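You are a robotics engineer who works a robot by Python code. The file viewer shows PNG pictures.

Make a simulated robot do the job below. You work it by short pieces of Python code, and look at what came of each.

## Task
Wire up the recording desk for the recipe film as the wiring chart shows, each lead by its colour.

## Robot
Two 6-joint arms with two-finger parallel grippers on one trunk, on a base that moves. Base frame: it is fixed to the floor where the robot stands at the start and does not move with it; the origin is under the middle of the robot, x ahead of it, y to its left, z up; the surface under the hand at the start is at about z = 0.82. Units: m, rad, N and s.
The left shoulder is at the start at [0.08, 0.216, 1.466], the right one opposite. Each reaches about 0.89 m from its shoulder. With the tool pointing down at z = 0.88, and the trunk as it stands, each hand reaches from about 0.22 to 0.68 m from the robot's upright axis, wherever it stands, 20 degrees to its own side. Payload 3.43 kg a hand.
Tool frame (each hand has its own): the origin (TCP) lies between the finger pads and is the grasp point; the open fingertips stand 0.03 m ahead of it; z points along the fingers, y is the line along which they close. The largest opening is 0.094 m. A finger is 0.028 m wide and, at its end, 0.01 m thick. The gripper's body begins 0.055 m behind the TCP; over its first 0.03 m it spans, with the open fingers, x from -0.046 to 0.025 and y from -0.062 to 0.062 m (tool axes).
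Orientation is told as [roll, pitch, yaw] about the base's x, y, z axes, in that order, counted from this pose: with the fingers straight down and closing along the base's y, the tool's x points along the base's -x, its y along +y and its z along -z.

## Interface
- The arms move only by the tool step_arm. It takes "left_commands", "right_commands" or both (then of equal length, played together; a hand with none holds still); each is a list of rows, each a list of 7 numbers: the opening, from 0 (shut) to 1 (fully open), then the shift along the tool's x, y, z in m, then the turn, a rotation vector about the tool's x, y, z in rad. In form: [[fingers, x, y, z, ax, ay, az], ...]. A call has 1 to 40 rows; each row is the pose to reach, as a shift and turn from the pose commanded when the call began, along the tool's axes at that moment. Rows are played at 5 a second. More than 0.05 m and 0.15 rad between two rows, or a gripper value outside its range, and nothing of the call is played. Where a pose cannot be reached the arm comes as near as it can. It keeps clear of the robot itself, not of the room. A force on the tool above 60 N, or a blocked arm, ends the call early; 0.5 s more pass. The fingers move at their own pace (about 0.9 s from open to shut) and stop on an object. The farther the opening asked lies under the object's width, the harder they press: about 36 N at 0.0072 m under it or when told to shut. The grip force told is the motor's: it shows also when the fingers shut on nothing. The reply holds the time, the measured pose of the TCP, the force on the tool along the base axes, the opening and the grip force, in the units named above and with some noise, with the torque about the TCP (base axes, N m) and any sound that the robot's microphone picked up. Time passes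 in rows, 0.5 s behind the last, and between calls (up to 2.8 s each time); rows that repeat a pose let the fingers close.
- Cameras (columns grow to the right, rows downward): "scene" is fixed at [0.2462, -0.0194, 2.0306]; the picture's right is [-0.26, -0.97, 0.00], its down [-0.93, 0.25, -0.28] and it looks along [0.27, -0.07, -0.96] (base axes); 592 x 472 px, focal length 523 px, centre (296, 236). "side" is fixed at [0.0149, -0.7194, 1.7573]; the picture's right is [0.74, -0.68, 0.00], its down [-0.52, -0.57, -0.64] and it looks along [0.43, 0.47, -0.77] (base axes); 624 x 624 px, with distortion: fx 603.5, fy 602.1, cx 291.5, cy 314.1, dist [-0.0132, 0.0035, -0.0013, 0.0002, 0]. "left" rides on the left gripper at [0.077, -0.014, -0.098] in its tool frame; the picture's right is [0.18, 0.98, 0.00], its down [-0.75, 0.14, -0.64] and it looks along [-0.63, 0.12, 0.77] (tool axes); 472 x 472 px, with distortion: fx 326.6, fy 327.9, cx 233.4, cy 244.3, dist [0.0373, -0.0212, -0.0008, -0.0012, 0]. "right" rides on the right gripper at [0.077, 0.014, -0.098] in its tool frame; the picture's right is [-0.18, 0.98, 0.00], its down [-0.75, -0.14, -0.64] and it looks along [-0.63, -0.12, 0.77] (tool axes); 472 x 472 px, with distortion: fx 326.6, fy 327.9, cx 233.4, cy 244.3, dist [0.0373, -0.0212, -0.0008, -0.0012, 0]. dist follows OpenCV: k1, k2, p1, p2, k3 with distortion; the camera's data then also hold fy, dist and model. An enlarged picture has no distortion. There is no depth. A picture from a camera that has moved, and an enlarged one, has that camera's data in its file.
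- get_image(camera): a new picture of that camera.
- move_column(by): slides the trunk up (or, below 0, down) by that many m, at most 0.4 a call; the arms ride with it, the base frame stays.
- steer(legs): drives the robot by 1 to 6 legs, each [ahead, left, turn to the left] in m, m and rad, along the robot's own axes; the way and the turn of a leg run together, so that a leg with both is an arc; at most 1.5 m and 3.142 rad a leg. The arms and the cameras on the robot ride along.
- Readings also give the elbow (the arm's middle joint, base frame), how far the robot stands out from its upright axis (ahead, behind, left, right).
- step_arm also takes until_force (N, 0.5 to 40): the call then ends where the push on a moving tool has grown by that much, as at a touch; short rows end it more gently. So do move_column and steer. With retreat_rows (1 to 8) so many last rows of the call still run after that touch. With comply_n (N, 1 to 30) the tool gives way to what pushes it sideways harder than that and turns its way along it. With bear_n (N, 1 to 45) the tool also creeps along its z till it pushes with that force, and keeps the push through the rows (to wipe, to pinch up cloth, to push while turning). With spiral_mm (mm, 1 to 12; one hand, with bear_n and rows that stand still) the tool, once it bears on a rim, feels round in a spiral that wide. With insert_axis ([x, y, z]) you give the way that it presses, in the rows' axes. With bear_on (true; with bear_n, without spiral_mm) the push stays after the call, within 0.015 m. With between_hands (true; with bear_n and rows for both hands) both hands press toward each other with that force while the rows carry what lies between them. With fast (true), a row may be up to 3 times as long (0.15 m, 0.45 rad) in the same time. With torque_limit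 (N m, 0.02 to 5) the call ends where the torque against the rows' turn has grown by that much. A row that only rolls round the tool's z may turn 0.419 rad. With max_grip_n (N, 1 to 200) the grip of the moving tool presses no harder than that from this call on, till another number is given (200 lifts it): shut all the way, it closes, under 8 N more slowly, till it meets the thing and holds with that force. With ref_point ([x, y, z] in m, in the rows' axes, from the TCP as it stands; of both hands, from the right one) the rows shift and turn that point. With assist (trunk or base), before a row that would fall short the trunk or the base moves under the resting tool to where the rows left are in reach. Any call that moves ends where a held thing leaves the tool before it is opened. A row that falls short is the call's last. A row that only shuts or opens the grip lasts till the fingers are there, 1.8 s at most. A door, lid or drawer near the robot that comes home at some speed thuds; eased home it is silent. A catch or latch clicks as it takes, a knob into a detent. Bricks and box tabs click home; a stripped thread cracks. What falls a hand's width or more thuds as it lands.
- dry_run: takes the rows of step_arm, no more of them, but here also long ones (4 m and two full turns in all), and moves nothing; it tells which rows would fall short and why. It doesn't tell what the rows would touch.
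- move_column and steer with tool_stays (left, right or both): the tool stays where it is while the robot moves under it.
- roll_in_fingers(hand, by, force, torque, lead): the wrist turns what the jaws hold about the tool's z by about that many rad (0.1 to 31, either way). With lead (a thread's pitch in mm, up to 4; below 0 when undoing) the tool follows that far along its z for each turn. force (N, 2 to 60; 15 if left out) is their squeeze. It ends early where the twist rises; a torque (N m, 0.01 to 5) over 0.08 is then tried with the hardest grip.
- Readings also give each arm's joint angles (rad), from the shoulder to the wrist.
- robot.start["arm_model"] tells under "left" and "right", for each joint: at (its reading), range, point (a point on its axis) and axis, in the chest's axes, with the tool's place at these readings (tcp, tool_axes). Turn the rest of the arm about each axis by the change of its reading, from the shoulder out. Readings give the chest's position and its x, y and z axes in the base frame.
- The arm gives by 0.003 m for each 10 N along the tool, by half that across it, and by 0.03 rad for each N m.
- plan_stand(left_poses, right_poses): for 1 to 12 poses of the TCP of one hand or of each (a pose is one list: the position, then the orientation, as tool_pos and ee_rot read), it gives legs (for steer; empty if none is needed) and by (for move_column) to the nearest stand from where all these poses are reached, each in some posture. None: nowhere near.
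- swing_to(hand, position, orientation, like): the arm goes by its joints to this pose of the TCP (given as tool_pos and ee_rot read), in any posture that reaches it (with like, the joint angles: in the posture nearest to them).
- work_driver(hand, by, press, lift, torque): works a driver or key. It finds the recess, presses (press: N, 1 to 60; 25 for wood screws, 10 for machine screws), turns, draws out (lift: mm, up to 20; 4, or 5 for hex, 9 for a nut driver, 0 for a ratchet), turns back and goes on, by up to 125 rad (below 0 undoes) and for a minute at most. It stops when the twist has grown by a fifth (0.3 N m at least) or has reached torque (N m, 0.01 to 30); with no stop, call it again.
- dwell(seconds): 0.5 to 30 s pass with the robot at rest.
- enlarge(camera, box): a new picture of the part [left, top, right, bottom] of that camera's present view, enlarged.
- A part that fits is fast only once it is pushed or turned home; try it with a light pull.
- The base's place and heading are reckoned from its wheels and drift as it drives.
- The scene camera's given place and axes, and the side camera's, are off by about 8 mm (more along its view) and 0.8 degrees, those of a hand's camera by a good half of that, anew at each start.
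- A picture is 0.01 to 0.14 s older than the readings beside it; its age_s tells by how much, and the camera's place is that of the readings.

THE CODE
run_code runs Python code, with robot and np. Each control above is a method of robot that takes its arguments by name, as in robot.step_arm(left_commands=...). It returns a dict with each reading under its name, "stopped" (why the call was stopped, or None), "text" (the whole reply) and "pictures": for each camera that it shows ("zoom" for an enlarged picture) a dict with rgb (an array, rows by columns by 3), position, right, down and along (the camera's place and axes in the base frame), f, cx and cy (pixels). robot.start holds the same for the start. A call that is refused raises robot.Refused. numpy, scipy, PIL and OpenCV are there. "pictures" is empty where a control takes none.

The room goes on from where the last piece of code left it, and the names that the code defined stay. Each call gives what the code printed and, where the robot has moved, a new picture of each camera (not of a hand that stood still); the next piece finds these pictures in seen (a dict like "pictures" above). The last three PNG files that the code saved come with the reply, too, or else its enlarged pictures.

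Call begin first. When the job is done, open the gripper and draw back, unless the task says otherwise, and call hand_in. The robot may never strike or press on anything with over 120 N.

Request:
begin()

```text
The code runs in /workdir/runs/start0.
time: 0.0
left_tool_pos: [0.4469, 0.1094, 0.9992]
left_ee_rot: [-0.001, 0.0, 0.0]
left_ft_force: [0.3, -0.1, 0.7]
left_moment: [-0.02, 0.01, -0.02]
left_width: 0.0942
left_gripper_force: 0.1
left_joint angles: [-0.279, 0.112, 0.0, 1.878, 0.0, -1.99, 0.279]
left_elbow: [0.1541, 0.1931, 1.1092]
right_tool_pos: [0.4355, -0.2303, 0.9999]
right_ee_rot: [0.001, 0.0, 0.002]
right_ft_force: [0.6, 0.7, -0.2]
right_moment: [-0.02, 0.02, 0.0]
right_width: 0.094
right_gripper_force: 0.0
right_joint angles: [0.04, 0.044, 0.0, 1.962, -0.002, -2.004, -0.042]
right_elbow: [0.1326, -0.218, 1.1028]
trunk travel left (down, up): [-0.797, 0.043]
robot x, y, heading: [0.0001, -0.0016, -0.005]
stands out: [0.496, 0.332, 0.304, 0.305]
chest position: [0.0006, 0.0005, 1.4645]
chest axes: [[1.0, 0.0, -0.0002], [0.0, 1.0, 0.0], [0.0002, 0.0, 1.0]]
at 0 s; pictures: scene, right, left, side
```

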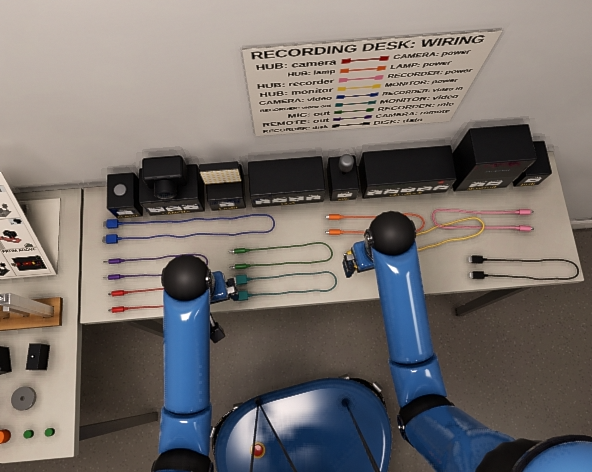

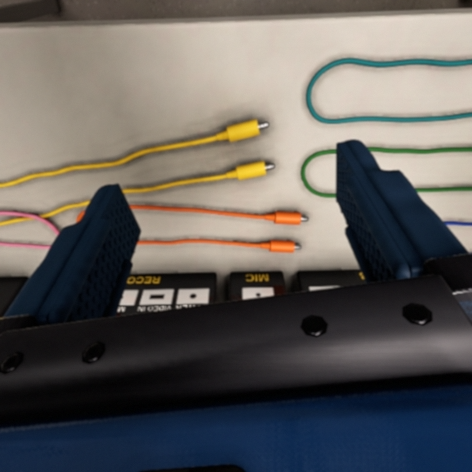

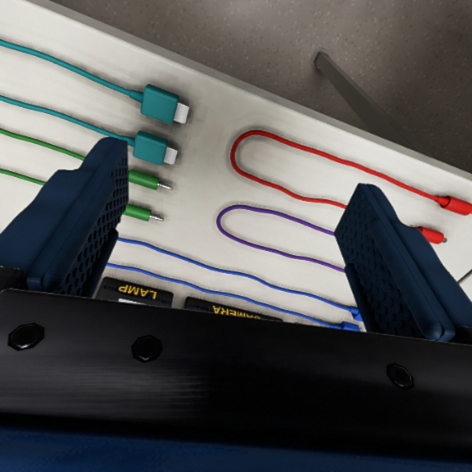

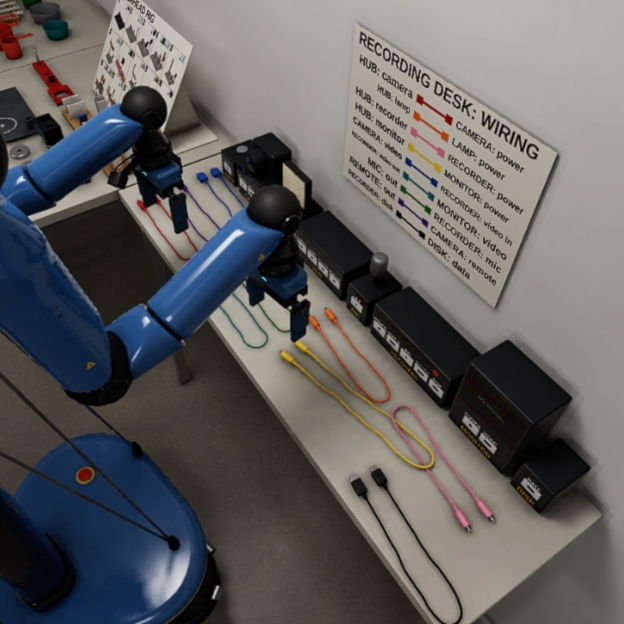

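```python
from PIL import Image
def save(p, name):
    Image.fromarray(p['rgb']).save(name)
r=robot.enlarge(camera='scene', box=[230,20,510,150]); save(r['pictures']['zoom'],'a.png')
r=robot.enlarge(camera='side', box=[335,15,565,315]); save(r['pictures']['zoom'],'b.png')
r=robot.enlarge(camera='scene', box=[95,140,335,330]); save(r['pictures']['zoom'],'c.png')
print(r['text'])
print({k:v for k,v in r['pictures']['zoom'].items() if k!='rgb'})
print(robot.start.keys())
print(robot.start['arm_model'])
```

```text
2.47 times; it has an f, cx and cy of its own
{'position': array([ 0.2462, -0.0194,  2.0306]), 'right': array([-0.2563, -0.9666,  0.    ]), 'down': array([-0.9293,  0.2464, -0.2752]), 'along': array([ 0.2661, -0.0706, -0.9614]), 'f': 1289.2, 'cx': 495.8, 'cy': 238.5, 'age_s': 0.042}
dict_keys(['stopped', 'text', 'time', 'left_tool_pos', 'left_ee_rot', 'left_ft_force', 'left_moment', 'left_width', 'left_gripper_force', 'left_joint angles', 'left_elbow', 'right_tool_pos', 'right_ee_rot', 'right_ft_force', 'right_moment', 'right_width', 'right_gripper_force', 'right_joint angles', 'right_elbow', 'trunk travel left (down, up)', 'robot x, y, heading', 'stands out', 'chest position', 'chest axes', 'pictures', 'arm_model'])
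{'left': {'at': [-0.27978, 0.1117, 0.0, 1.87867, 0.0, -1.99037, 0.27978], 'range': [[-1.8675, 1.8675], [-1.15192, 2.16421], [0.0, 0.0], [0.03491, 2.56563], [-2.86234, 2.86234], [-2.00713, 2.00713], [-3.00197, 3.00197]], 'point': [[0.0797, 0.2157, 0.1021], [0.0797, 0.2157, 0.0002], [0.0914, 0.2123, -0.1078], [0.1539, 0.1944, -0.3558], [0.2576, 0.1646, -0.3482], [0.4472, 0.1101, -0.2602], [0.4472, 0.1101, -0.3302]], 'axis': [[-0.0002, 0.0, 1.0], [-0.2761, -0.9611, 0.0], [0.0, 0.0, 0.0], [-0.2761, -0.9611, 0.0], [-0.8777, 0.2522, -0.4075], [-0.2761, -0.9611, -0.0001], [-0.0003, 0.0, 1.0]], 'slides': [False, False, False, False, False, False, False], 'tcp': [0.4472, 0.1101, -0.4652], 'tool_axes': [[-1.0, 0.0, -0.0003], [0.0, 1.0, 0.0], [0.0003, 0.0, -1.0]]}, 'right': {'at': [0.03962, 0.04346, 0.0, 1.96158, -0.0014, -2.00399, -0.04136], 'range': [[-1.8675, 1.8675], [-1.15192, 2.16421], [0.0, 0.0], [0.03491, 2.56563], [-2.86234, 2.86234], [-2.00713, 2.00713], [-3.00197, 3.00197]], 'point': [[0.0797, -0.2156, 0.1021], [0.0797, -0.2156, 0.0002], [0.0845, -0.2158, -0.1084], [0.1325, -0.2177, -0.3603], [0.2401, -0.222, -0.351], [0.4359, -0.2297, -0.2601], [0.4359, -0.2298, -0.3301]], 'axis': [[0.0002, 0.0, -1.0], [-0.0397, -0.9992, 0.0], [0.0, 0.0, 0.0], [-0.0397, -0.9992, 0.0], [0.9064, -0.036, 0.4209], [-0.0403, -0.9992, 0.0013], [0.0012, -0.0013, -1.0]], 'slides': [False, False, False, False, False, False, False], 'tcp': [0.4361, -0.23, -0.4651], 'tool_axes': [[-1.0, -0.001, -0.0012], [-0.001, 1.0, -0.0013], [0.0012, -0.0013, -1.0]]}}
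at 0 s; pictures: a.png, b.png, c.png
```

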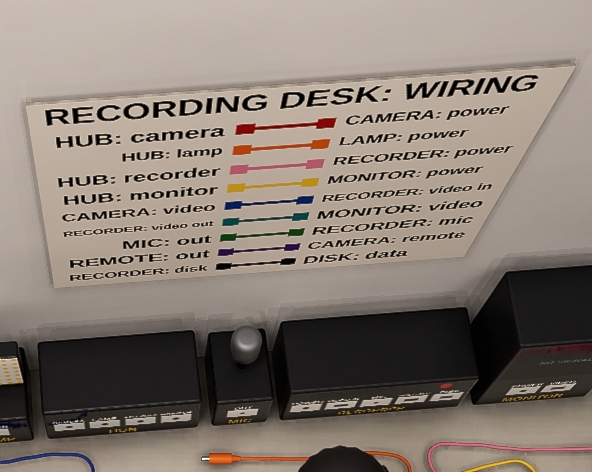

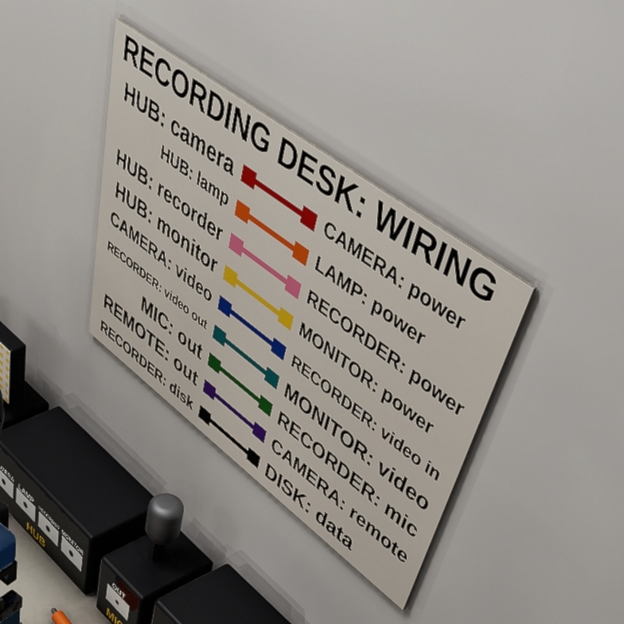

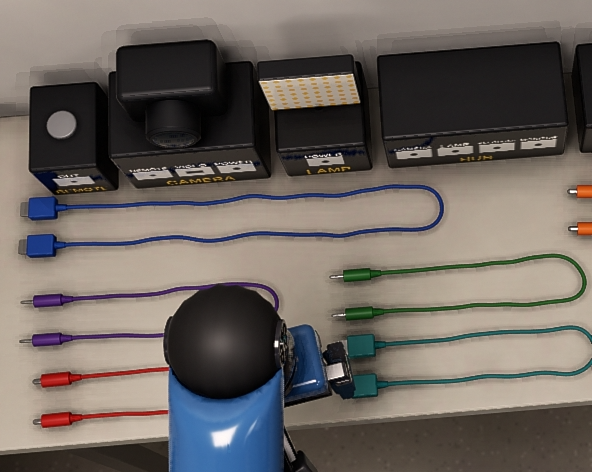

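```python
import cv2
from scipy.spatial.transform import Rotation as Rot
np.set_printoptions(precision=4, suppress=True)
def ray(p, u, v):
    K=np.array([[p['f'],0,p['cx']],[0,p.get('fy',p['f']),p['cy']],[0,0,1]])
    d=np.array(p.get('dist',[0,0,0,0,0]),float)
    x,y=cv2.undistortPoints(np.array([[[u,v]]],float),K,d)[0,0]
    r=np.array(p['right'])*x+np.array(p['down'])*y+np.array(p['along'])
    return np.array(p['position']), r/np.linalg.norm(r)
def onz(p,u,v,z):
    o,r=ray(p,u,v); return o+r*(z-o[2])/r[2]
def tri(*obs):
    A=np.zeros((3,3));b=np.zeros(3); rs=[]
    for p,u,v in obs:
        o,r=ray(p,u,v); M=np.eye(3)-np.outer(r,r); A+=M; b+=M@o; rs.append((o,M))
    x=np.linalg.solve(A,b)
    return x,[round(float(np.linalg.norm(M@(x-o))),4) for o,M in rs]
def proj(p,X):
    X=np.atleast_2d(X)-np.array(p['position'])
    c=np.stack([X@np.array(p['right']),X@np.array(p['down']),X@np.array(p['along'])],1)
    K=np.array([[p['f'],0,p['cx']],[0,p.get('fy',p['f']),p['cy']],[0,0,1]])
    return cv2.projectPoints(c,np.zeros(3),np.zeros(3),K,np.array(p.get('dist',[0,0,0,0,0]),float))[0][:,0]
S0=robot.start['pictures']
for k,p in S0.items(): print(k,{a:b for a,b in p.items() if a!='rgb'})
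for uv in [(82,322),(591,278),(82,188),(553,151)]:
    print(uv,onz(S0['scene'],*uv,0.82))
r=robot.enlarge(camera='scene', box=[315,110,592,310]); save(r['pictures']['zoom'],'a.png'); Z1=r['pictures']['zoom']
r=robot.enlarge(camera='side', box=[335,270,595,530]); save(r['pictures']['zoom'],'b.png'); Z2=r['pictures']['zoom']
r=robot.enlarge(camera='side', box=[340,430,520,610]); save(r['pictures']['zoom'],'c.png'); Z3=r['pictures']['zoom']
```

```text
scene {'position': array([ 0.2462, -0.0194,  2.0306]), 'right': array([-0.2563, -0.9666,  0.    ]), 'down': array([-0.9293,  0.2464, -0.2752]), 'along': array([ 0.2661, -0.0706, -0.9614]), 'f': 522.7, 'cx': 296.0, 'cy': 236.0, 'age_s': 0.042}
right {'position': array([ 0.3597, -0.2161,  1.0986]), 'right': array([ 0.1826,  0.9832, -0.001 ]), 'down': array([ 0.7528, -0.1391,  0.6433]), 'along': array([ 0.6324, -0.1182, -0.7656]), 'f': 326.6, 'cx': 233.4, 'cy': 244.3, 'fy': 327.9, 'dist': array([ 0.0373, -0.0212, -0.0008, -0.0012,  0.    ]), 'model': 'radial', 'age_s': 0.04}
left {'position': array([0.3684, 0.0951, 1.0995]), 'right': array([-0.1837,  0.983 ,  0.0003]), 'down': array([0.7552, 0.1409, 0.6401]), 'along': array([ 0.6292,  0.1177, -0.7683]), 'f': 326.6, 'cx': 233.4, 'cy': 244.3, 'fy': 327.9, 'dist': array([ 0.0373, -0.0212, -0.0008, -0.0012,  0.    ]), 'model': 'radial', 'age_s': 0.04}
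side {'position': array([ 0.0149, -0.7194,  1.7573]), 'right': array([ 0.7355, -0.6776,  0.    ]), 'down': array([-0.5214, -0.5659, -0.6386]), 'along': array([ 0.4327,  0.4697, -0.7695]), 'f': 603.5, 'cx': 291.5, 'cy': 314.1, 'fy': 602.1, 'dist': array([-0.0132,  0.0035, -0.0013,  0.0002,  0.    ]), 'model': 'radial', 'age_s': 0.029}
(82, 322) [0.5085 0.4204 0.82  ]
(591, 278) [ 0.3038 -0.7534  0.82  ]
(82, 188) [0.8364 0.3718 0.82  ]
(553, 151) [ 0.6308 -0.7932  0.82  ]
at 0 s; pictures: a.png, b.png, c.png
```

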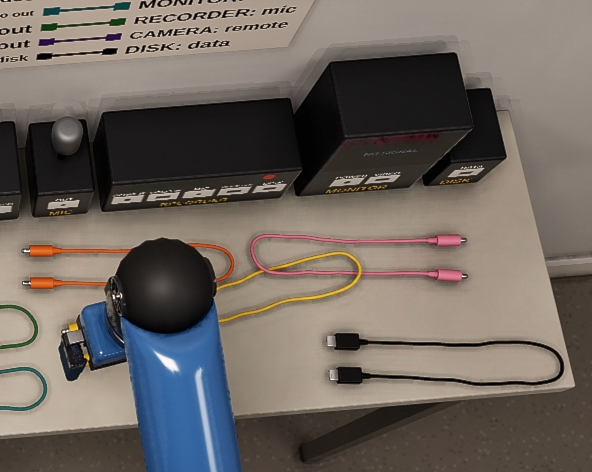

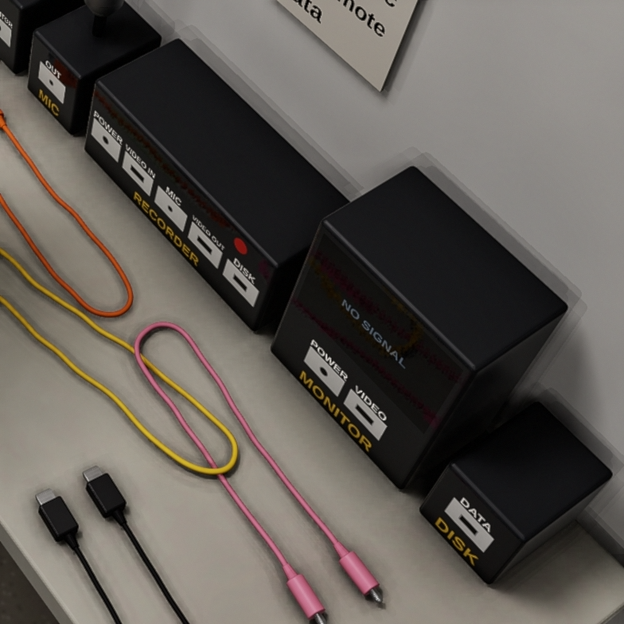

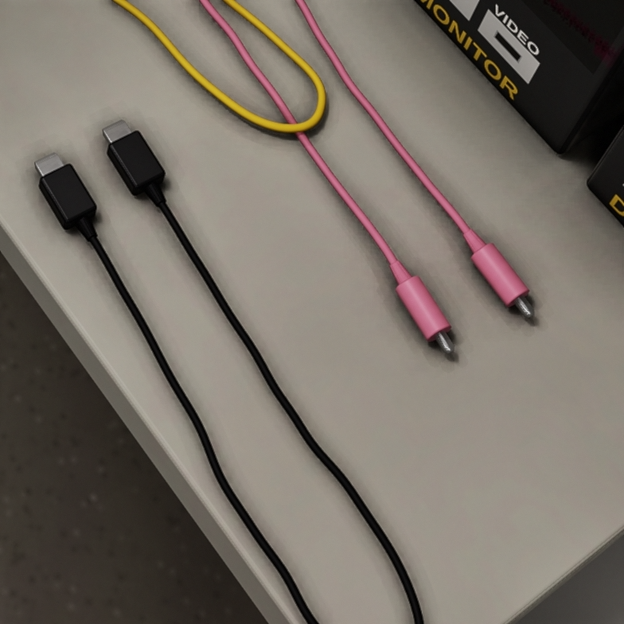

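```python
lib = r'''
import numpy as np, cv2, time
from PIL import Image, ImageDraw
from scipy.spatial.transform import Rotation as Rot
from scipy.optimize import least_squares
R0=np.diag([-1.,1,-1])
AM=robot.start['arm_model']
def e2R(e): return Rot.from_euler('xyz',e).as_matrix()@R0
def R2e(R): return Rot.from_matrix(R@R0).as_euler('xyz')
def rv(v): return Rot.from_rotvec(v).as_matrix()
def lg(R): return Rot.from_matrix(R).as_rotvec()
def fk_chest(h,q,pts=False):
    m=AM[h]; R=np.eye(3); t=np.zeros(3); P=[]; AX=[]
    for i in range(7):
        a=np.array(m['axis'][i],float); p=np.array(m['point'][i],float)
        P.append(R@p+t); AX.append(R@a)
        if np.linalg.norm(a)<0.5: continue
        Ri=rv(a/np.linalg.norm(a)*(q[i]-m['at'][i])); ti=p-Ri@p
        t=R@ti+t; R=R@Ri
    T=np.array(m['tool_axes']).T
    out=(R@np.array(m['tcp'])+t, R@T)
    return out+(np.array(P),np.array(AX)) if pts else out
JI=[0,1,3,4,5,6]
def ik(h,p,R,q0,chest):
    cp,cR=chest
    pc=cR.T@(np.array(p)-cp); Rc=cR.T@R
    rg=np.array(AM[h]['range']); q=np.array(q0,float)
    for it in range(60):
        a,b,P,AX=fk_chest(h,q,True)
        e=np.r_[pc-a,0.3*lg(Rc@b.T)]
        if np.linalg.norm(e)<2e-4: break
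        J=np.array([np.r_[np.cross(AX[i],a-P[i]),0.3*AX[i]] for i in JI]).T
        d=J.T@np.linalg.solve(J@J.T+1e-4*np.eye(6),e)
        d*=min(1,0.4/np.abs(d).max())
        q[JI]+=d; q=np.clip(q,rg[:,0],rg[:,1])
    mar=np.minimum(q-rg[:,0],rg[:,1]-q)[JI].min()
    return q,np.linalg.norm(e),mar
YAW=-0.173
def D2B(d): return rv([0,0,YAW])@np.array(d,float)
def B2D(b): return np.array(b,float)@rv([0,0,YAW])
def Rd(tilt,yaw,roll=0):
    # tilt forward (deg), yaw relative to desk normal (deg)
    return e2R([np.radians(roll),-np.radians(tilt),YAW+np.radians(yaw)])
'''
open('lib0.py','w').write(lib); exec(lib)
st=robot.start
for h in ['left','right']:
    a,b=fk_chest(h,st[h+'_joint angles']); print(a+st['chest position'],st[h+'_tool_pos'])
# rough positions
sc=S0['scene']
pl={'blue1':(111,224),'blue2':(111,239),'pur1':(115,262),'pur2':(114,277),'red1':(118,293),'red2':(118,310),'gr1':(240,251),'gr2':(241,266),'teal1':(242,280),'teal2':(243,296),'or1':(335,217),'or2':(335,232),'pink1':(525,212),'pink2':(526,228),'bl1':(477,260),'bl2':(478,275)}
for k,uv in pl.items(): print(k,B2D(onz(sc,*uv,0.826)))
for k,uv in {'remote':(116,218),'cam':(148,216),'lamp':(210,211),'hub':(252,209),'mic':(331,203),'rec':(366,198),'recR':(451,192),'mon':(455,191),'monR':(510,187),'diskR':(545,184)}.items(): print(k,B2D(onz(sc,*uv,0.82)))
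for k,(a,b) in {'recpow':((127,201),(105,140)),'recdisk':((273,192),(240,282)),'monpow':((343,182),(324,372)),'monvid':((377,180),(365,414)),'disk':((462,171),(469,524)),'mic':((60,201),(51,82))}.items():
    x,e=tri((Z1,*a),(Z2,*b)); print(k,B2D(x),e)
```

```text
[0.448  0.1108 0.9992] [0.4469, 0.1094, 0.9992]
[ 0.437  -0.2298  0.9997] [0.4355, -0.2303, 0.9999]
blue1 [0.658  0.4357 0.826 ]
blue2 [0.6202 0.4353 0.826 ]
pur1 [0.5627 0.4252 0.826 ]
pur2 [0.5266 0.4272 0.826 ]
red1 [0.4878 0.4176 0.826 ]
red2 [0.4482 0.4173 0.826 ]
gr1 [0.564  0.1294 0.826 ]
gr2 [0.5274 0.1291 0.826 ]
teal1 [0.4937 0.1287 0.826 ]
teal2 [0.4558 0.1285 0.826 ]
or1 [ 0.6291 -0.1047  0.826 ]
or2 [ 0.5914 -0.1007  0.826 ]
pink1 [ 0.6021 -0.5659  0.826 ]
pink2 [ 0.5618 -0.5599  0.826 ]
bl1 [ 0.4938 -0.428   0.826 ]
bl2 [ 0.4579 -0.4238  0.826 ]
remote [0.6743 0.4258 0.82  ]
cam [0.6728 0.3482 0.82  ]
lamp [0.6726 0.1972 0.82  ]
hub [0.6689 0.0947 0.82  ]
mic [ 0.6678 -0.0994  0.82  ]
rec [ 0.6733 -0.1866  0.82  ]
recR [ 0.6709 -0.3976  0.82  ]
mon [ 0.6726 -0.4078  0.82  ]
monR [ 0.6713 -0.5453  0.82  ]
diskR [ 0.6717 -0.6333  0.82  ]
recpow [ 0.6648 -0.1998  0.8601] [0.0035, 0.0035]
recdisk [ 0.6603 -0.3618  0.8673] [0.0021, 0.0021]
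monpow [ 0.6689 -0.4461  0.8543] [0.0033, 0.0033]
monvid [ 0.6692 -0.4854  0.8536] [0.0023, 0.0023]
disk [ 0.6697 -0.5813  0.8559] [0.0035, 0.0035]
mic [ 0.6701 -0.1252  0.8563] [0.006, 0.006]
at 0 s; pictures: none, as the robot has not moved
```

```python
def chest_at(u0,v0,zc,head=0):
    return (D2B([u0,v0,zc]), rv([0,0,YAW+head]))
def test(h,d,R,ch):
    q,e,m=ik(h,D2B(d),R,AM[h]['at'],ch)
    return e<1e-3 and m>0.08,q,m
vs=np.arange(-0.65,0.5,0.05)
print(' '*34+' '.join('%3d'%round(v*100) for v in vs))
for u0,zc in [(0,1.46),(0,1.36),(0.05,1.36),(0.05,1.30),(0.1,1.36)]:
    ch=chest_at(u0,-0.08,zc)
    for h in ['left','right']:
        for name,u,z,R in [('ins',0.635,0.88,Rd(30,0)),('pickN+',0.45,0.85,Rd(30,90)),('pickF+',0.63,0.85,Rd(30,90)),('pickF-',0.6,0.85,Rd(30,-90)),('liftN+',0.45,0.95,Rd(30,90))]:
            print('%5.2f %5.2f %6s %8s      '%(u0,zc,h,name),' '.join('  X' if test(h,[u,v,z],R,ch)[0] else '  .' for v in vs))
```

```text
-65 -60 -55 -50 -45 -40 -35 -30 -25 -20 -15 -10  -5   0   5  10  15  20  25  30  35  40  45
 0.00  1.46   left      ins         .   .   .   .   .   .   .   .   .   .   X   X   X   X   X   X   X   X   X   X   X   X   X
 0.00  1.46   left   pickN+         .   .   .   .   .   .   .   .   .   .   .   X   X   X   X   X   X   X   X   X   X   X   X
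 0.00  1.46   left   pickF+         .   .   .   .   .   .   .   .   .   .   .   .   .   .   .   .   .   .   .   .   .   .   .
 0.00  1.46   left   pickF-         .   .   .   .   .   .   .   .   .   .   .   .   X   X   X   X   .   .   .   .   .   .   .
 0.00  1.46   left   liftN+         .   .   .   .   .   .   .   .   .   X   X   .   .   .   .   X   X   X   X   X   X   X   X
 0.00  1.46  right      ins         .   X   X   X   X   X   X   X   X   X   X   X   X   X   .   .   .   .   .   .   .   .   .
 0.00  1.46  right   pickN+         .   .   X   X   X   X   X   X   X   X   X   X   X   X   X   X   X   .   .   .   .   .   .
 0.00  1.46  right   pickF+         .   .   .   .   .   .   .   .   .   .   .   .   .   .   .   .   .   .   .   .   .   .   .
 0.00  1.46  right   pickF-         .   .   .   X   X   X   X   X   .   .   .   .   .   .   .   .   .   .   .   .   .   .   .
 0.00  1.46  right   liftN+         X   X   .   .   .   .   .   X   X   X   X   X   X   X   X   X   X   X   X   .   .   .   .
 0.00  1.36   left      ins         .   .   .   .   .   .   .   .   X   X   X   X   X   X   X   X   X   X   X   X   X   X   X
 0.00  1.36   left   pickN+         .   .   .   .   .   .   .   .   .   X   X   .   .   .   .   X   X   X   X   X   X   X   X
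 0.00  1.36   left   pickF+         .   .   .   .   .   .   .   .   .   .   .   .   .   .   X   X   X   X   X   X   X   X   X
 0.00  1.36   left   pickF-         .   .   .   .   .   .   .   .   X   X   X   X   X   X   X   X   X   X   X   X   .   .   .
 0.00  1.36   left   liftN+         .   .   .   .   .   .   .   .   .   .   .   .   .   .   .   .   .   .   .   .   X   X   X
 0.00  1.36  right      ins         X   X   X   X   X   X   X   X   X   X   X   X   X   X   X   X   .   .   .   .   .   .   .
 0.00  1.36  right   pickN+         X   X   .   .   .   .   .   X   X   X   X   X   X   X   X   X   X   X   X   .   .   .   .
 0.00  1.36  right   pickF+         .   .   .   .   .   X   X   X   X   X   X   X   X   X   .   .   .   .   .   .   .   .   .
 0.00  1.36  right   pickF-         X   X   X   X   X   X   X   X   X   X   X   .   .   .   .   .   .   .   .   .   .   .   .
 0.00  1.36  right   liftN+         .   .   .   .   .   .   .   .   .   .   .   X   X   X   X   X   X   X   X   X   .   .   .
 0.05  1.36   left      ins         .   .   .   .   .   .   .   X   X   X   X   X   X   X   X   X   X   X   X   X   X   X   X
 0.05  1.36   left   pickN+         .   .   .   .   .   .   .   .   X   .   .   .   .   .   .   .   X   X   X   X   X   X   X
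 0.05  1.36   left   pickF+         .   .   .   .   .   .   .   .   .   .   .   .   X   X   X   X   X   X   X   X   X   X   X
 0.05  1.36   left   pickF-         .   .   .   .   .   .   .   X   X   X   X   X   X   X   X   X   X   X   X   X   X   X   .
 0.05  1.36   left   liftN+         .   .   .   .   .   .   .   .   .   .   .   .   .   .   .   .   .   .   .   .   X   X   X
 0.05  1.36  right      ins         X   X   X   X   X   X   X   X   X   X   X   X   X   X   X   X   X   .   .   .   .   .   .
 0.05  1.36  right   pickN+         X   .   .   .   .   .   .   X   X   X   X   X   X   X   X   X   X   X   X   X   .   .   .
 0.05  1.36  right   pickF+         .   .   .   X   X   X   X   X   X   X   X   X   X   X   X   X   .   .   .   .   .   .   .
 0.05  1.36  right   pickF-         X   X   X   X   X   X   X   X   X   X   X   X   X   .   .   .   .   .   .   .   .   .   .
 0.05  1.36  right   liftN+         .   .   .   .   .   .   .   .   .   .   .   X   X   X   X   X   X   X   X   X   X   .   .
 0.05  1.30   left      ins         .   .   .   .   .   .   X   X   X   X   X   X   X   X   X   X   X   X   X   X   X   X   X
 0.05  1.30   left   pickN+         .   .   .   .   .   .   .   X   .   .   .   .   .   .   .   .   .   .   X   X   X   X   X
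 0.05  1.30   left   pickF+         .   .   .   .   .   .   .   .   .   .   .   X   X   X   X   X   X   X   X   X   X   X   X
 0.05  1.30   left   pickF-         .   .   .   .   .   .   X   X   X   X   X   X   X   X   X   X   .   .   .   .   .   X   X
 0.05  1.30   left   liftN+         .   .   .   .   .   .   .   .   .   .   .   .   .   .   .   .   .   .   .   .   .   .   X
 0.05  1.30  right      ins         X   X   X   X   X   X   X   X   X   X   X   X   X   X   X   X   X   X   .   .   .   .   .
 0.05  1.30  right   pickN+         .   .   .   .   .   .   .   .   .   .   X   X   X   X   X   X   X   X   X   X   .   .   .
 0.05  1.30  right   pickF+         .   .   X   X   X   X   X   X   X   X   X   X   X   X   X   X   X   .   .   .   .   .   .
 0.05  1.30  right   pickF-         X   X   X   X   X   X   X   X   .   .   .   .   X   X   .   .   .   .   .   .   .   .   .
 0.05  1.30  right   liftN+         .   .   .   .   .   .   .   .   .   .   .   .   .   .   X   X   X   X   X   X   X   .   .
 0.10  1.36   left      ins         .   .   .   .   .   .   X   X   X   X   X   X   X   X   X   X   X   X   X   X   X   X   X
 0.10  1.36   left   pickN+         .   .   .   .   .   .   .   .   .   .   .   .   .   .   .   .   X   X   X   X   X   X   X
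 0.10  1.36   left   pickF+         .   .   .   .   .   .   .   .   .   .   X   X   X   X   X   X   X   X   X   X   X   X   X
 0.10  1.36   left   pickF-         .   .   .   .   .   .   X   X   X   X   X   X   X   X   X   X   X   X   X   X   X   X   X
 0.10  1.36   left   liftN+         .   .   .   .   .   .   .   .   .   .   .   .   .   .   .   .   .   .   .   .   X   X   X
 0.10  1.36  right      ins         X   X   X   X   X   X   X   X   X   X   X   X   X   X   X   X   X   X   .   .   .   .   .
 0.10  1.36  right   pickN+         .   .   .   .   .   .   .   .   X   X   X   X   X   X   X   X   X   X   X   X   .   .   .
 0.10  1.36  right   pickF+         .   .   X   X   X   X   X   X   X   X   X   X   X   X   X   X   X   X   .   .   .   .   .
 0.10  1.36  right   pickF-         X   X   X   X   X   X   X   X   X   X   X   X   X   X   .   .   .   .   .   .   .   .   .
 0.10  1.36  right   liftN+         .   .   .   .   .   .   .   .   .   .   .   X   X   X   X   X   X   X   X   X   X   .   .
at 0 s; pictures: none, as the robot has not moved
```

```python
lib = r'''
ST={}
LOG=[]
def upd(r):
    for k,v in r.items():
        if k not in('pictures','text'): ST[k]=v
    return r
def pose(h,r=None):
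    r=r or ST
    return np.array(r[h+'_tool_pos']), e2R(r[h+'_ee_rot'])
def dpose(h,r=None):
    p,R=pose(h,r); e=np.degrees(R2e(rv([0,0,-YAW])@R)); return B2D(p), np.array([-e[1],e[2],e[0]])
def chest(): return np.array(ST['chest position']), np.array(ST['chest axes']).T
def show(h):
    d,e=dpose(h)
    print(h,'uvz',d,'tilt,yaw,roll',e.round(1),'F(desk)',B2D(ST[h+'_ft_force']).round(1),'w',ST[h+'_width'],'g',ST[h+'_gripper_force'],'q',np.round(ST[h+'_joint angles'],2),'zc',ST['chest position'][2],'stop',ST.get('stopped'))
OPEN={'left':1.0,'right':1.0}
def path(p0,Ra,wps,step=0.03,rstep=0.12):
    out=[]
    for p1,Rb in wps:
        w=lg(Ra.T@Rb); n=int(max(1,np.ceil(np.linalg.norm(p1-p0)/step),np.ceil(np.linalg.norm(w)/rstep)))
        for i in range(1,n+1): out.append((p0+(p1-p0)*i/n, Ra@rv(w*i/n)))
        p0,Ra=p1,Rb
    return out
def check(h,P,verbose=True,ch=None,q=None):
    q=np.array(ST[h+'_joint angles']) if q is None else q; ch=ch or chest(); worst=9; bad=0; jump=0
    for p,R in P:
        q2,e,m=ik(h,p,R,q,ch); jump=max(jump,np.abs(q2-q).max()); q=q2; worst=min(worst,m); bad=max(bad,e)
    if verbose: print('check',h,'err %.4f margin %.2f jump %.2f'%(bad,worst,jump),q.round(2))
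    return bad<1.5e-3 and jump<0.7
def rows_for(p0,Ra,P,op):
    return [[float(op)]+list(map(float,Ra.T@(p-p0)))+list(map(float,lg(Ra.T@R))) for p,R in P]
def go(h,wps,op=None,step=0.03,rstep=0.12,force=False,**kw):
    # wps: list of (desk position, R)
    if op is not None: OPEN[h]=op
    p0,Ra=pose(h)
    P=path(p0,Ra,[(D2B(d),R) for d,R in wps],step,rstep)
    if not force and not check(h,P,False):
        check(h,P); raise RuntimeError('path not reachable')
    while P:
        p0,Ra=pose(h)
        part,P=P[:40],P[40:]
        r=upd(robot.step_arm(**{h+'_commands':rows_for(p0,Ra,part,OPEN[h])},**kw))
        if r['stopped']:
            print('STOP',r['stopped']); break
    return r
def rel(h,dd,op=None,step=0.02,rot=None,**kw):
    # relative shift in desk axes from the commanded pose
    if op is not None: OPEN[h]=op
    p0,Ra=pose(h); Rb=Ra if rot is None else rv(D2B(rot))@Ra
    P=path(p0,Ra,[(p0+D2B(dd),Rb)],step)
    r=upd(robot.step_arm(**{h+'_commands':rows_for(p0,Ra,P,OPEN[h])},**kw))
    if r['stopped']: print('STOP',r['stopped'])
    return r
def grip(h,op,n=2,**kw):
    OPEN[h]=op
    return upd(robot.step_arm(**{h+'_commands':[[op,0,0,0,0,0,0]]*n},**kw))
def col(zc):
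    by=zc-ST['chest position'][2]
    if abs(by)>0.004: return upd(robot.move_column(by=float(by),tool_stays='both'))
def pic(cam,name=None):
    r=robot.get_image(camera=cam); p=r['pictures'][cam]
    if name: Image.fromarray(p['rgb']).save(name)
    return p
def zoom(cam,box,name=None):
    r=robot.enlarge(camera=cam,box=[int(b) for b in box]); p=r['pictures']['zoom']
    if name: Image.fromarray(p['rgb']).save(name)
    return p
'''
open('lib1.py','w').write(lib); exec(lib)
r=upd(robot.steer(legs=[[0,0,-0.168],[0.05,-0.078,0]]))
print(r['text'])
show('left');show('right')
print(robot.get_image(camera='left').keys())
```

```text
time: 2.4
left_tool_pos: [0.4979, -0.0553, 0.999]
left_ee_rot: [0.004, 0.002, -0.168]
left_ft_force: [-0.1, 0.2, -0.4]
left_moment: [0.0, 0.03, 0.03]
left_width: 0.0942
left_gripper_force: 0.1
left_joint angles: [-0.279, 0.112, 0.0, 1.878, 0.0, -1.99, 0.279]
left_elbow: [0.2254, 0.0786, 1.111]
right_tool_pos: [0.4302, -0.3879, 0.9978]
right_ee_rot: [0.002, 0.002, -0.171]
right_ft_force: [0.0, -0.8, -0.8]
right_moment: [-0.01, -0.01, 0.0]
right_width: 0.094
right_gripper_force: 0.0
right_joint angles: [0.04, 0.044, 0.0, 1.962, -0.002, -2.004, -0.042]
right_elbow: [0.1315, -0.3207, 1.1064]
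trunk travel left (down, up): [-0.797, 0.043]
robot x, y, heading: [0.0381, -0.0862, -0.164]
stands out: [0.498, 0.383, 0.381, 0.354]
chest position: [0.039, -0.09, 1.4647]
chest axes: [[0.9858, -0.168, -0.0018], [0.168, 0.9858, 0.0027], [0.0013, -0.003, 1.0]]
left uvz [0.5    0.0312 0.999 ] tilt,yaw,roll [-0.1  0.3  0.2] F(desk) [-0.1  0.2 -0.4] w 0.0942 g 0.1 q [-0.28  0.11  0.    1.88  0.   -1.99  0.28] zc 1.4647 stop None
right uvz [ 0.4906 -0.3081  0.9978] tilt,yaw,roll [-0.1  0.1  0.1] F(desk) [ 0.1 -0.8 -0.8] w 0.094 g 0.0 q [ 0.04  0.04  0.    1.96 -0.   -2.   -0.04] zc 1.4647 stop None
dict_keys(['stopped', 'text', 'taken', 'pictures'])
at 2 s; pictures: scene, right, left, side
```

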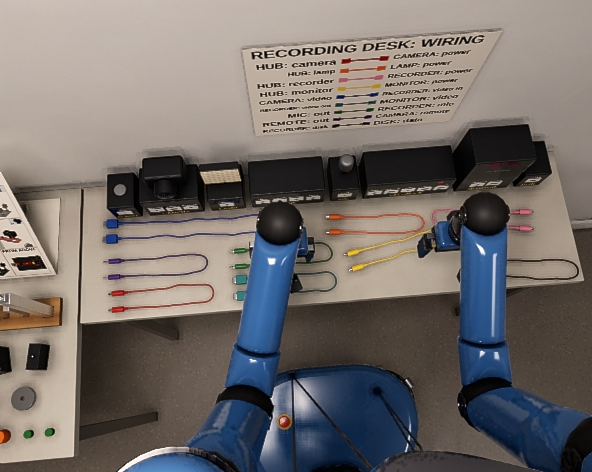

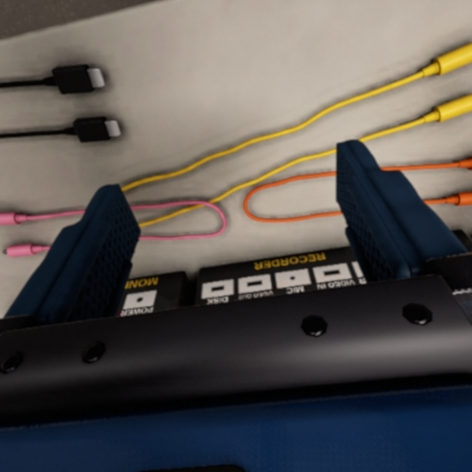

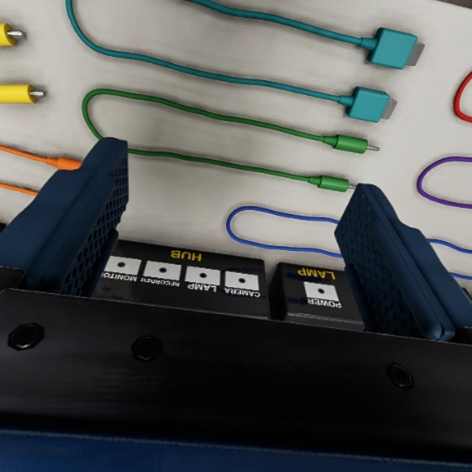

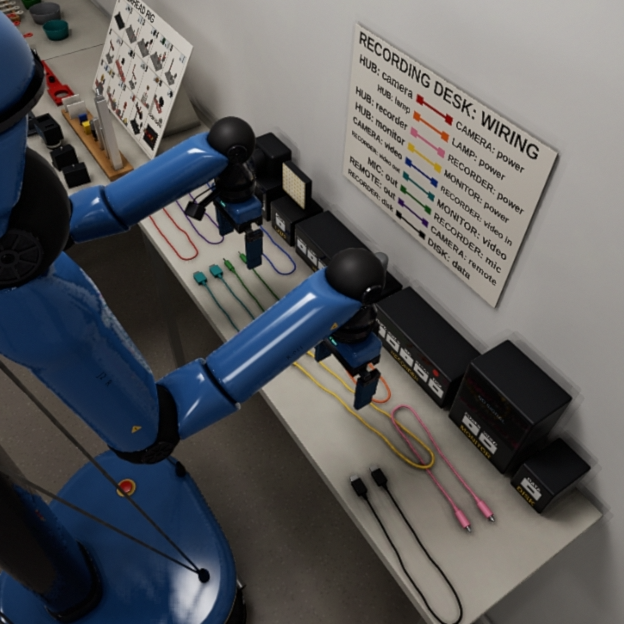

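```python
lib = r'''
def sv(p,name,flip=True):
    a=p['rgb'] if isinstance(p,dict) else p
    Image.fromarray(np.ascontiguousarray(a[::-1,::-1]) if flip else a).save(name)
def still(h,n=2):
    return grip(h,OPEN[h],n)
'''
open('lib2.py','w').write(lib); exec(lib)
go('left',[([0.58,0.04,0.91],Rd(30,0))])
go('right',[([0.58,-0.29,0.91],Rd(30,0))])
show('left');show('right')
pL=zoom('left',[110,130,360,380]); sv(pL,'a.png')
pR=zoom('right',[110,130,360,380]); sv(pR,'b.png')
print({k:v for k,v in pL.items() if k!='rgb'}, pL['rgb'].shape)
print(robot.get_image(camera='left')['text'],robot.get_image(camera='left')['taken'])
```

```text
left uvz [0.5799 0.0438 0.9092] tilt,yaw,roll [30.3  0.1 -0.3] F(desk) [-0.2  0.1 -0.2] w 0.0942 g 0.1 q [-0.27  0.    0.    1.63 -0.14 -1.13  0.29] zc 1.4651 stop None
right uvz [ 0.5794 -0.2897  0.9091] tilt,yaw,roll [29.9  0.  -0. ] F(desk) [-0.3 -0.5  0.1] w 0.094 g 0.0 q [-0.   -0.03  0.    1.67 -0.   -1.12  0.01] zc 1.4651 stop None
{'position': array([ 0.4601, -0.05  ,  0.9573]), 'right': array([ 0.0126,  0.995 , -0.0994]), 'down': array([0.3458, 0.0888, 0.9341]), 'along': array([ 0.9382, -0.0462, -0.3428]), 'f': 619.6, 'cx': 232.6, 'cy': 215.7, 'age_s': 0.029} (472, 472, 3)
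taken
at 5 s; pictures: scene, right, left, side, a.png, b.png
```

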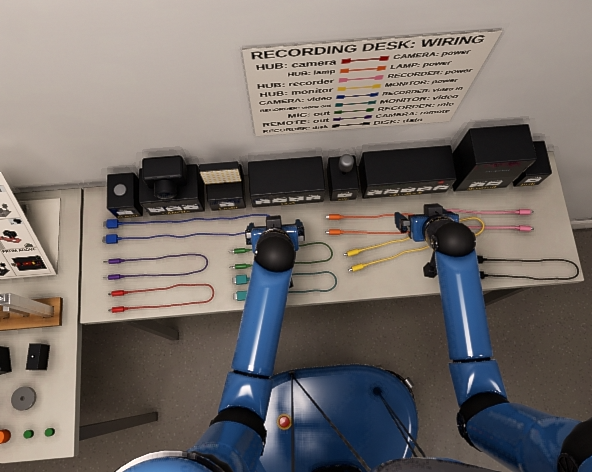

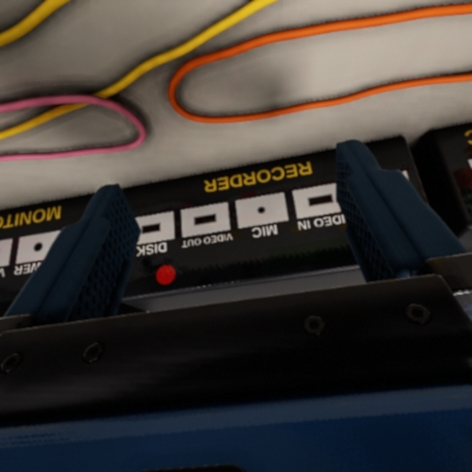

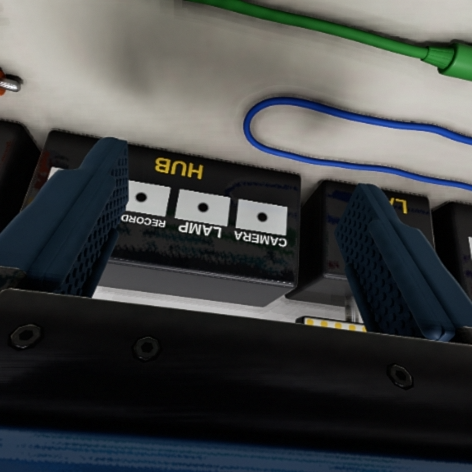

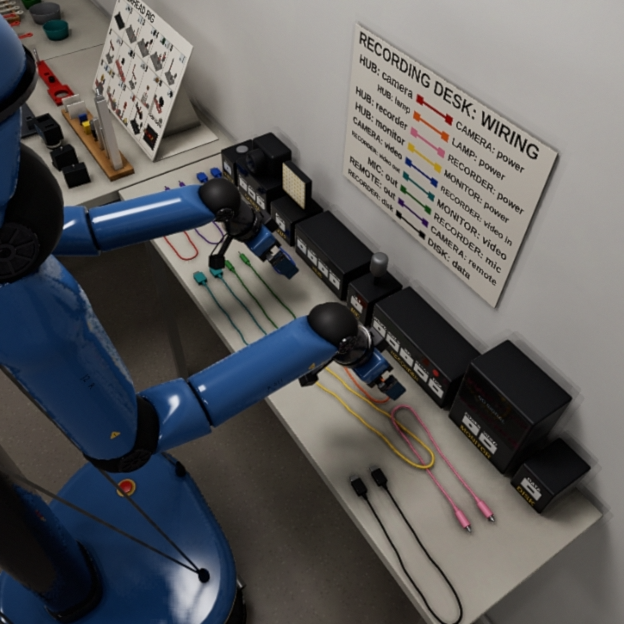

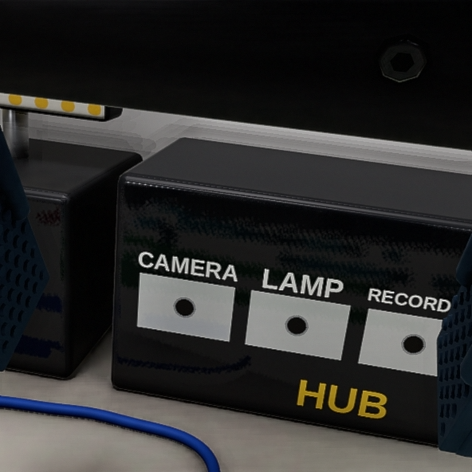

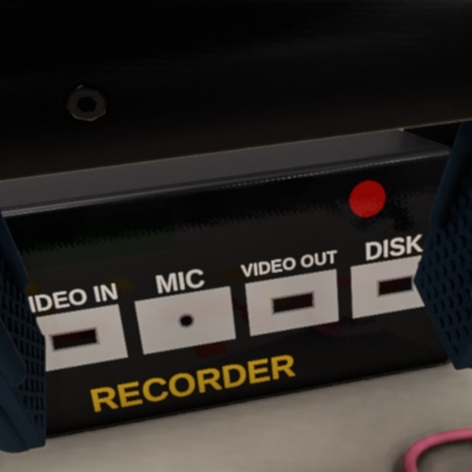

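```python
for i in range(5):
    r=upd(robot.dwell(seconds=0.5)); p=pic('left')
    P,R=pose('left'); a,b=fk_chest('left',r['left_joint angles']); cp,cR=chest()
    print(P,r['left_ee_rot'],'cam',p['position'],p['along'],'fk',cp+cR@a,r['left_ft_force'],r['left_joint angles'])
print(r['text'])
print(R.T@(p['position']-P), R.T@p['right'],R.T@p['down'],R.T@p['along'])
```

```text
[ 0.5788 -0.0567  0.9093] [-0.006, -0.528, -0.171] cam [ 0.46   -0.0501  0.9573] [ 0.9383 -0.0462 -0.3427] fk [ 0.5776 -0.0556  0.91  ] [-0.1, 0.7, 0.3] [-0.269, 0.003, 0.0, 1.634, -0.141, -1.126, 0.291]
[ 0.5786 -0.0567  0.9093] [-0.006, -0.528, -0.171] cam [ 0.4599 -0.05    0.9574] [ 0.9383 -0.0462 -0.3426] fk [ 0.5773 -0.0555  0.91  ] [0.1, 0.6, 0.5] [-0.269, 0.003, 0.0, 1.634, -0.141, -1.126, 0.291]
[ 0.5786 -0.0567  0.9094] [-0.006, -0.528, -0.171] cam [ 0.4598 -0.05    0.9574] [ 0.9383 -0.0462 -0.3426] fk [ 0.5774 -0.0555  0.9101] [-0.7, -0.5, 0.0] [-0.269, 0.003, 0.0, 1.634, -0.141, -1.126, 0.291]
[ 0.5786 -0.0567  0.9093] [-0.006, -0.528, -0.171] cam [ 0.4599 -0.05    0.9574] [ 0.9383 -0.0462 -0.3427] fk [ 0.5774 -0.0555  0.91  ] [-1.0, -0.2, -0.1] [-0.269, 0.003, 0.0, 1.634, -0.141, -1.126, 0.291]
[ 0.5786 -0.0567  0.9093] [-0.006, -0.528, -0.171] cam [ 0.4599 -0.05    0.9574] [ 0.9383 -0.0462 -0.3426] fk [ 0.5774 -0.0555  0.91  ] [0.3, 0.0, 0.5] [-0.269, 0.003, 0.0, 1.634, -0.141, -1.126, 0.291]
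time: 7.7
left_tool_pos: [0.5786, -0.0567, 0.9093]
left_ee_rot: [-0.006, -0.528, -0.171]
left_ft_force: [0.3, 0.0, 0.5]
left_mean force: [-0.33, -0.25, 0.5]
left_moment: [0.01, 0.01, 0.02]
left_width: 0.0942
left_gripper_force: 0.1
left_joint angles: [-0.269, 0.003, 0.0, 1.634, -0.141, -1.126, 0.291]
left_elbow: [0.1871, 0.0961, 1.1053]
right_tool_pos: [0.5204, -0.3852, 0.9091]
right_ee_rot: [-0.001, -0.523, -0.171]
right_ft_force: [0.4, 0.6, -0.3]
right_mean force: [-0.21, -0.14, -0.24]
right_moment: [-0.01, 0.02, -0.01]
right_width: 0.094
right_gripper_force: 0.0
right_joint angles: [-0.005, -0.035, 0.0, 1.676, -0.003, -1.117, 0.007]
right_elbow: [0.1027, -0.3182, 1.1005]
trunk travel left (down, up): [-0.797, 0.043]
robot x, y, heading: [0.0381, -0.0861, -0.164]
stands out: [0.556, 0.383, 0.381, 0.354]
chest position: [0.0372, -0.0843, 1.4651]
chest axes: [[0.9858, -0.168, -0.0002], [0.168, 0.9858, 0.0], [0.0002, 0.0, 1.0]]
[ 0.0778 -0.0142 -0.101 ] [0.1856 0.9827 0.0009] [-0.7518  0.1425 -0.6439] [-0.6329  0.1187  0.765 ]
at 8 s; pictures: scene, side
```

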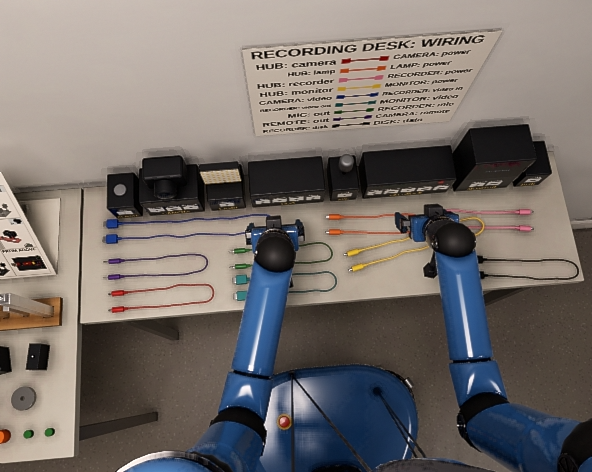

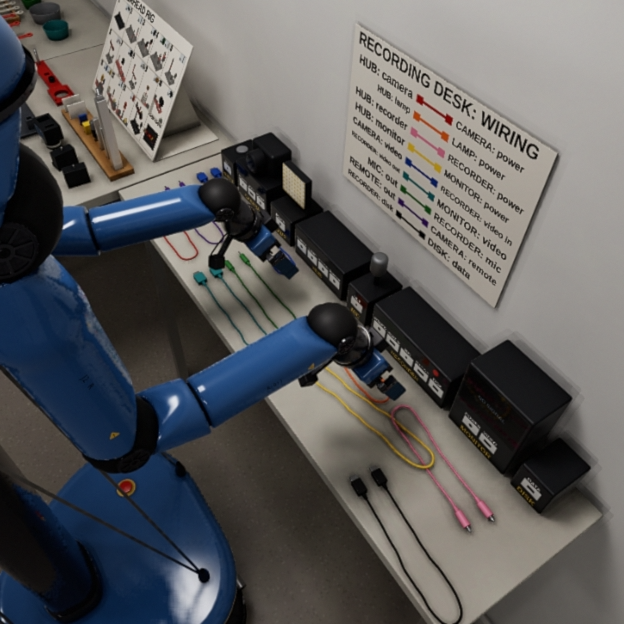

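```python
lib = r'''
CAL={'left':np.zeros(6),'right':np.zeros(6)}
def camR(p): 
    M=np.array([p['right'],p['down'],p['along']]).T
    U,_,Vt=np.linalg.svd(M); return U@Vt
def fix(p,c):
    q=dict(p); M=camR(p); q['position']=np.array(p['position'])+M@c[3:6]; M2=M@rv(c[:3])
    q['right'],q['down'],q['along']=M2.T; q['raw']={k:v for k,v in p.items() if k!='rgb'}
    return q
def cpic(cam): return fix(pic(cam),CAL.get(cam,np.zeros(6)))
def czoom(cam,box): return fix(zoom(cam,box),CAL.get(cam,np.zeros(6)))
def zoom_at(cam,X,half,base=None):
    base=base or cpic(cam); u,v=proj(base,X)[0]; H,W=base['rgb'].shape[:2]
    hv=half*H/W
    if not(0<u<W and 0<v<H): return None
    l=int(np.clip(u-half,0,W-2*half)); t=int(np.clip(v-hv,0,H-2*hv))
    return czoom(cam,[l,t,l+2*half,t+int(2*hv)])
def rectify(p,O,ex,ey,w,h,res):
    # O: centre (base), ex right, ey down ; returns image and mapping
    nx,ny=int(round(w/res)),int(round(h/res))
    gx,gy=np.meshgrid((np.arange(nx)-(nx-1)/2)*res,(np.arange(ny)-(ny-1)/2)*res)
    X=O+gx[...,None]*ex+gy[...,None]*ey
    Xc=(X.reshape(-1,3)-p['position'])@np.array([p['right'],p['down'],p['along']]).T
    x,y=Xc[:,0]/Xc[:,2],Xc[:,1]/Xc[:,2]
    if 'dist' in p:
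        k1,k2,p1,p2,k3=p['dist']; r2=x*x+y*y; s=1+k1*r2+k2*r2*r2
        x,y=x*s+2*p1*x*y+p2*(r2+2*x*x), y*s+p1*(r2+2*y*y)+2*p2*x*y
    U=(p['f']*x+p['cx']).reshape(ny,nx).astype('f4'); V=(p.get('fy',p['f'])*y+p['cy']).reshape(ny,nx).astype('f4')
    im=cv2.remap(p['rgb'],U,V,cv2.INTER_LINEAR)
    return im,(lambda i,j: O+(i-(nx-1)/2)*res*ex+(j-(ny-1)/2)*res*ey)
EU,EV,EZ=D2B([1,0,0]),D2B([0,1,0]),np.array([0,0,1.])
def find_hole(p,X,res=1e-4,dbg=None):
    im,f=rectify(p,X,-EV,-EZ,0.05,0.04,res)
    g=cv2.GaussianBlur(im.min(2),(0,0),1.5)
    hi=np.percentile(g,92); lo=np.percentile(g,15)
    if hi-lo<40: return None
    m=(g>(hi+lo)/2).astype('u1')
    n,lab,stt,cen=cv2.connectedComponentsWithStats(1-m,connectivity=4)
    best=None
    for i in range(1,n):
        x,y,w,h,a=stt[i]
        if x==0 or y==0 or x+w==m.shape[1] or y+h==m.shape[0]: continue
        if a*res*res<7e-6 or h*res>0.010 or w*res>0.02 or h*res<0.003: continue
        ring=cv2.dilate((lab==i).astype('u1'),np.ones((45,45),'u1'))-cv2.dilate((lab==i).astype('u1'),np.ones((9,9),'u1'))
        if m[ring>0].mean()<0.93: continue
        d=np.hypot(cen[i][0]-m.shape[1]/2,cen[i][1]-m.shape[0]/2)
        if best is None or d<best[0]: best=(d,i)
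    if dbg is not None: dbg.append(im)
    if best is None: return None
    i=best[1]; mk=(lab==i).astype('u1')
    cs,_=cv2.findContours(mk,cv2.RETR_EXTERNAL,cv2.CHAIN_APPROX_NONE); M=cv2.moments(cv2.convexHull(cs[0]))
    Y=f(M['m10']/M['m00'],M['m01']/M['m00'])
    return Y,proj(p,Y)[0],(stt[i][2]*res,stt[i][3]*res)
'''
open('lib3.py','w').write(lib); exec(lib)
def onu(p,a,b,u):
    o,r=ray(p,a,b); return o+r*(u-o@EU)/(r@EU)
SOCK={}
for k,uv in {'hub_camera':(184,307),'hub_lamp':(296,325),'hub_recorder':(413,344)}.items(): SOCK[k]=onu(pL,471-uv[0],471-uv[1],0.67)
for k,uv in {'rec_vin':(73,338),'rec_mic':(186,321),'rec_vout':(293,302),'rec_disk':(400,285)}.items(): SOCK[k]=onu(pR,471-uv[0],471-uv[1],0.67)
for k in SOCK: print(k,B2D(SOCK[k]))
dbg=[]
for h,k in [('left','hub_camera'),('left','hub_lamp'),('right','rec_mic'),('right','rec_vout')]:
    p=zoom_at(h,SOCK[k],45); o=find_hole(p,SOCK[k],dbg=dbg); print(k,B2D(o[0]),o[1:])
sv(np.vstack([np.hstack(dbg[:2]),np.hstack(dbg[2:])]),'a.png',False)
```

```text
hub_camera [0.67   0.0743 0.857 ]
hub_lamp [0.67   0.0318 0.857 ]
hub_recorder [ 0.67   -0.0107  0.8569]
rec_vin [ 0.67   -0.2384  0.8568]
rec_mic [ 0.67   -0.2795  0.8567]
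rec_vout [ 0.67   -0.3201  0.8578]
rec_disk [ 0.67   -0.3622  0.8582]
hub_camera [0.67   0.0744 0.857 ] (array([236.7916, 240.2331]), (np.float64(0.007500000000000001), np.float64(0.0074)))
hub_lamp [0.67   0.0318 0.8569] (array([236.0217, 236.9313]), (np.float64(0.007500000000000001), np.float64(0.0073)))
rec_mic [ 0.67   -0.28    0.8575] (array([237.9585, 245.2454]), (np.float64(0.0051), np.float64(0.0049)))
rec_vout [ 0.67   -0.3203  0.8581] (array([236.5862, 242.5464]), (np.float64(0.015700000000000002), np.float64(0.006200000000000001)))
at 8 s; pictures: a.png
```

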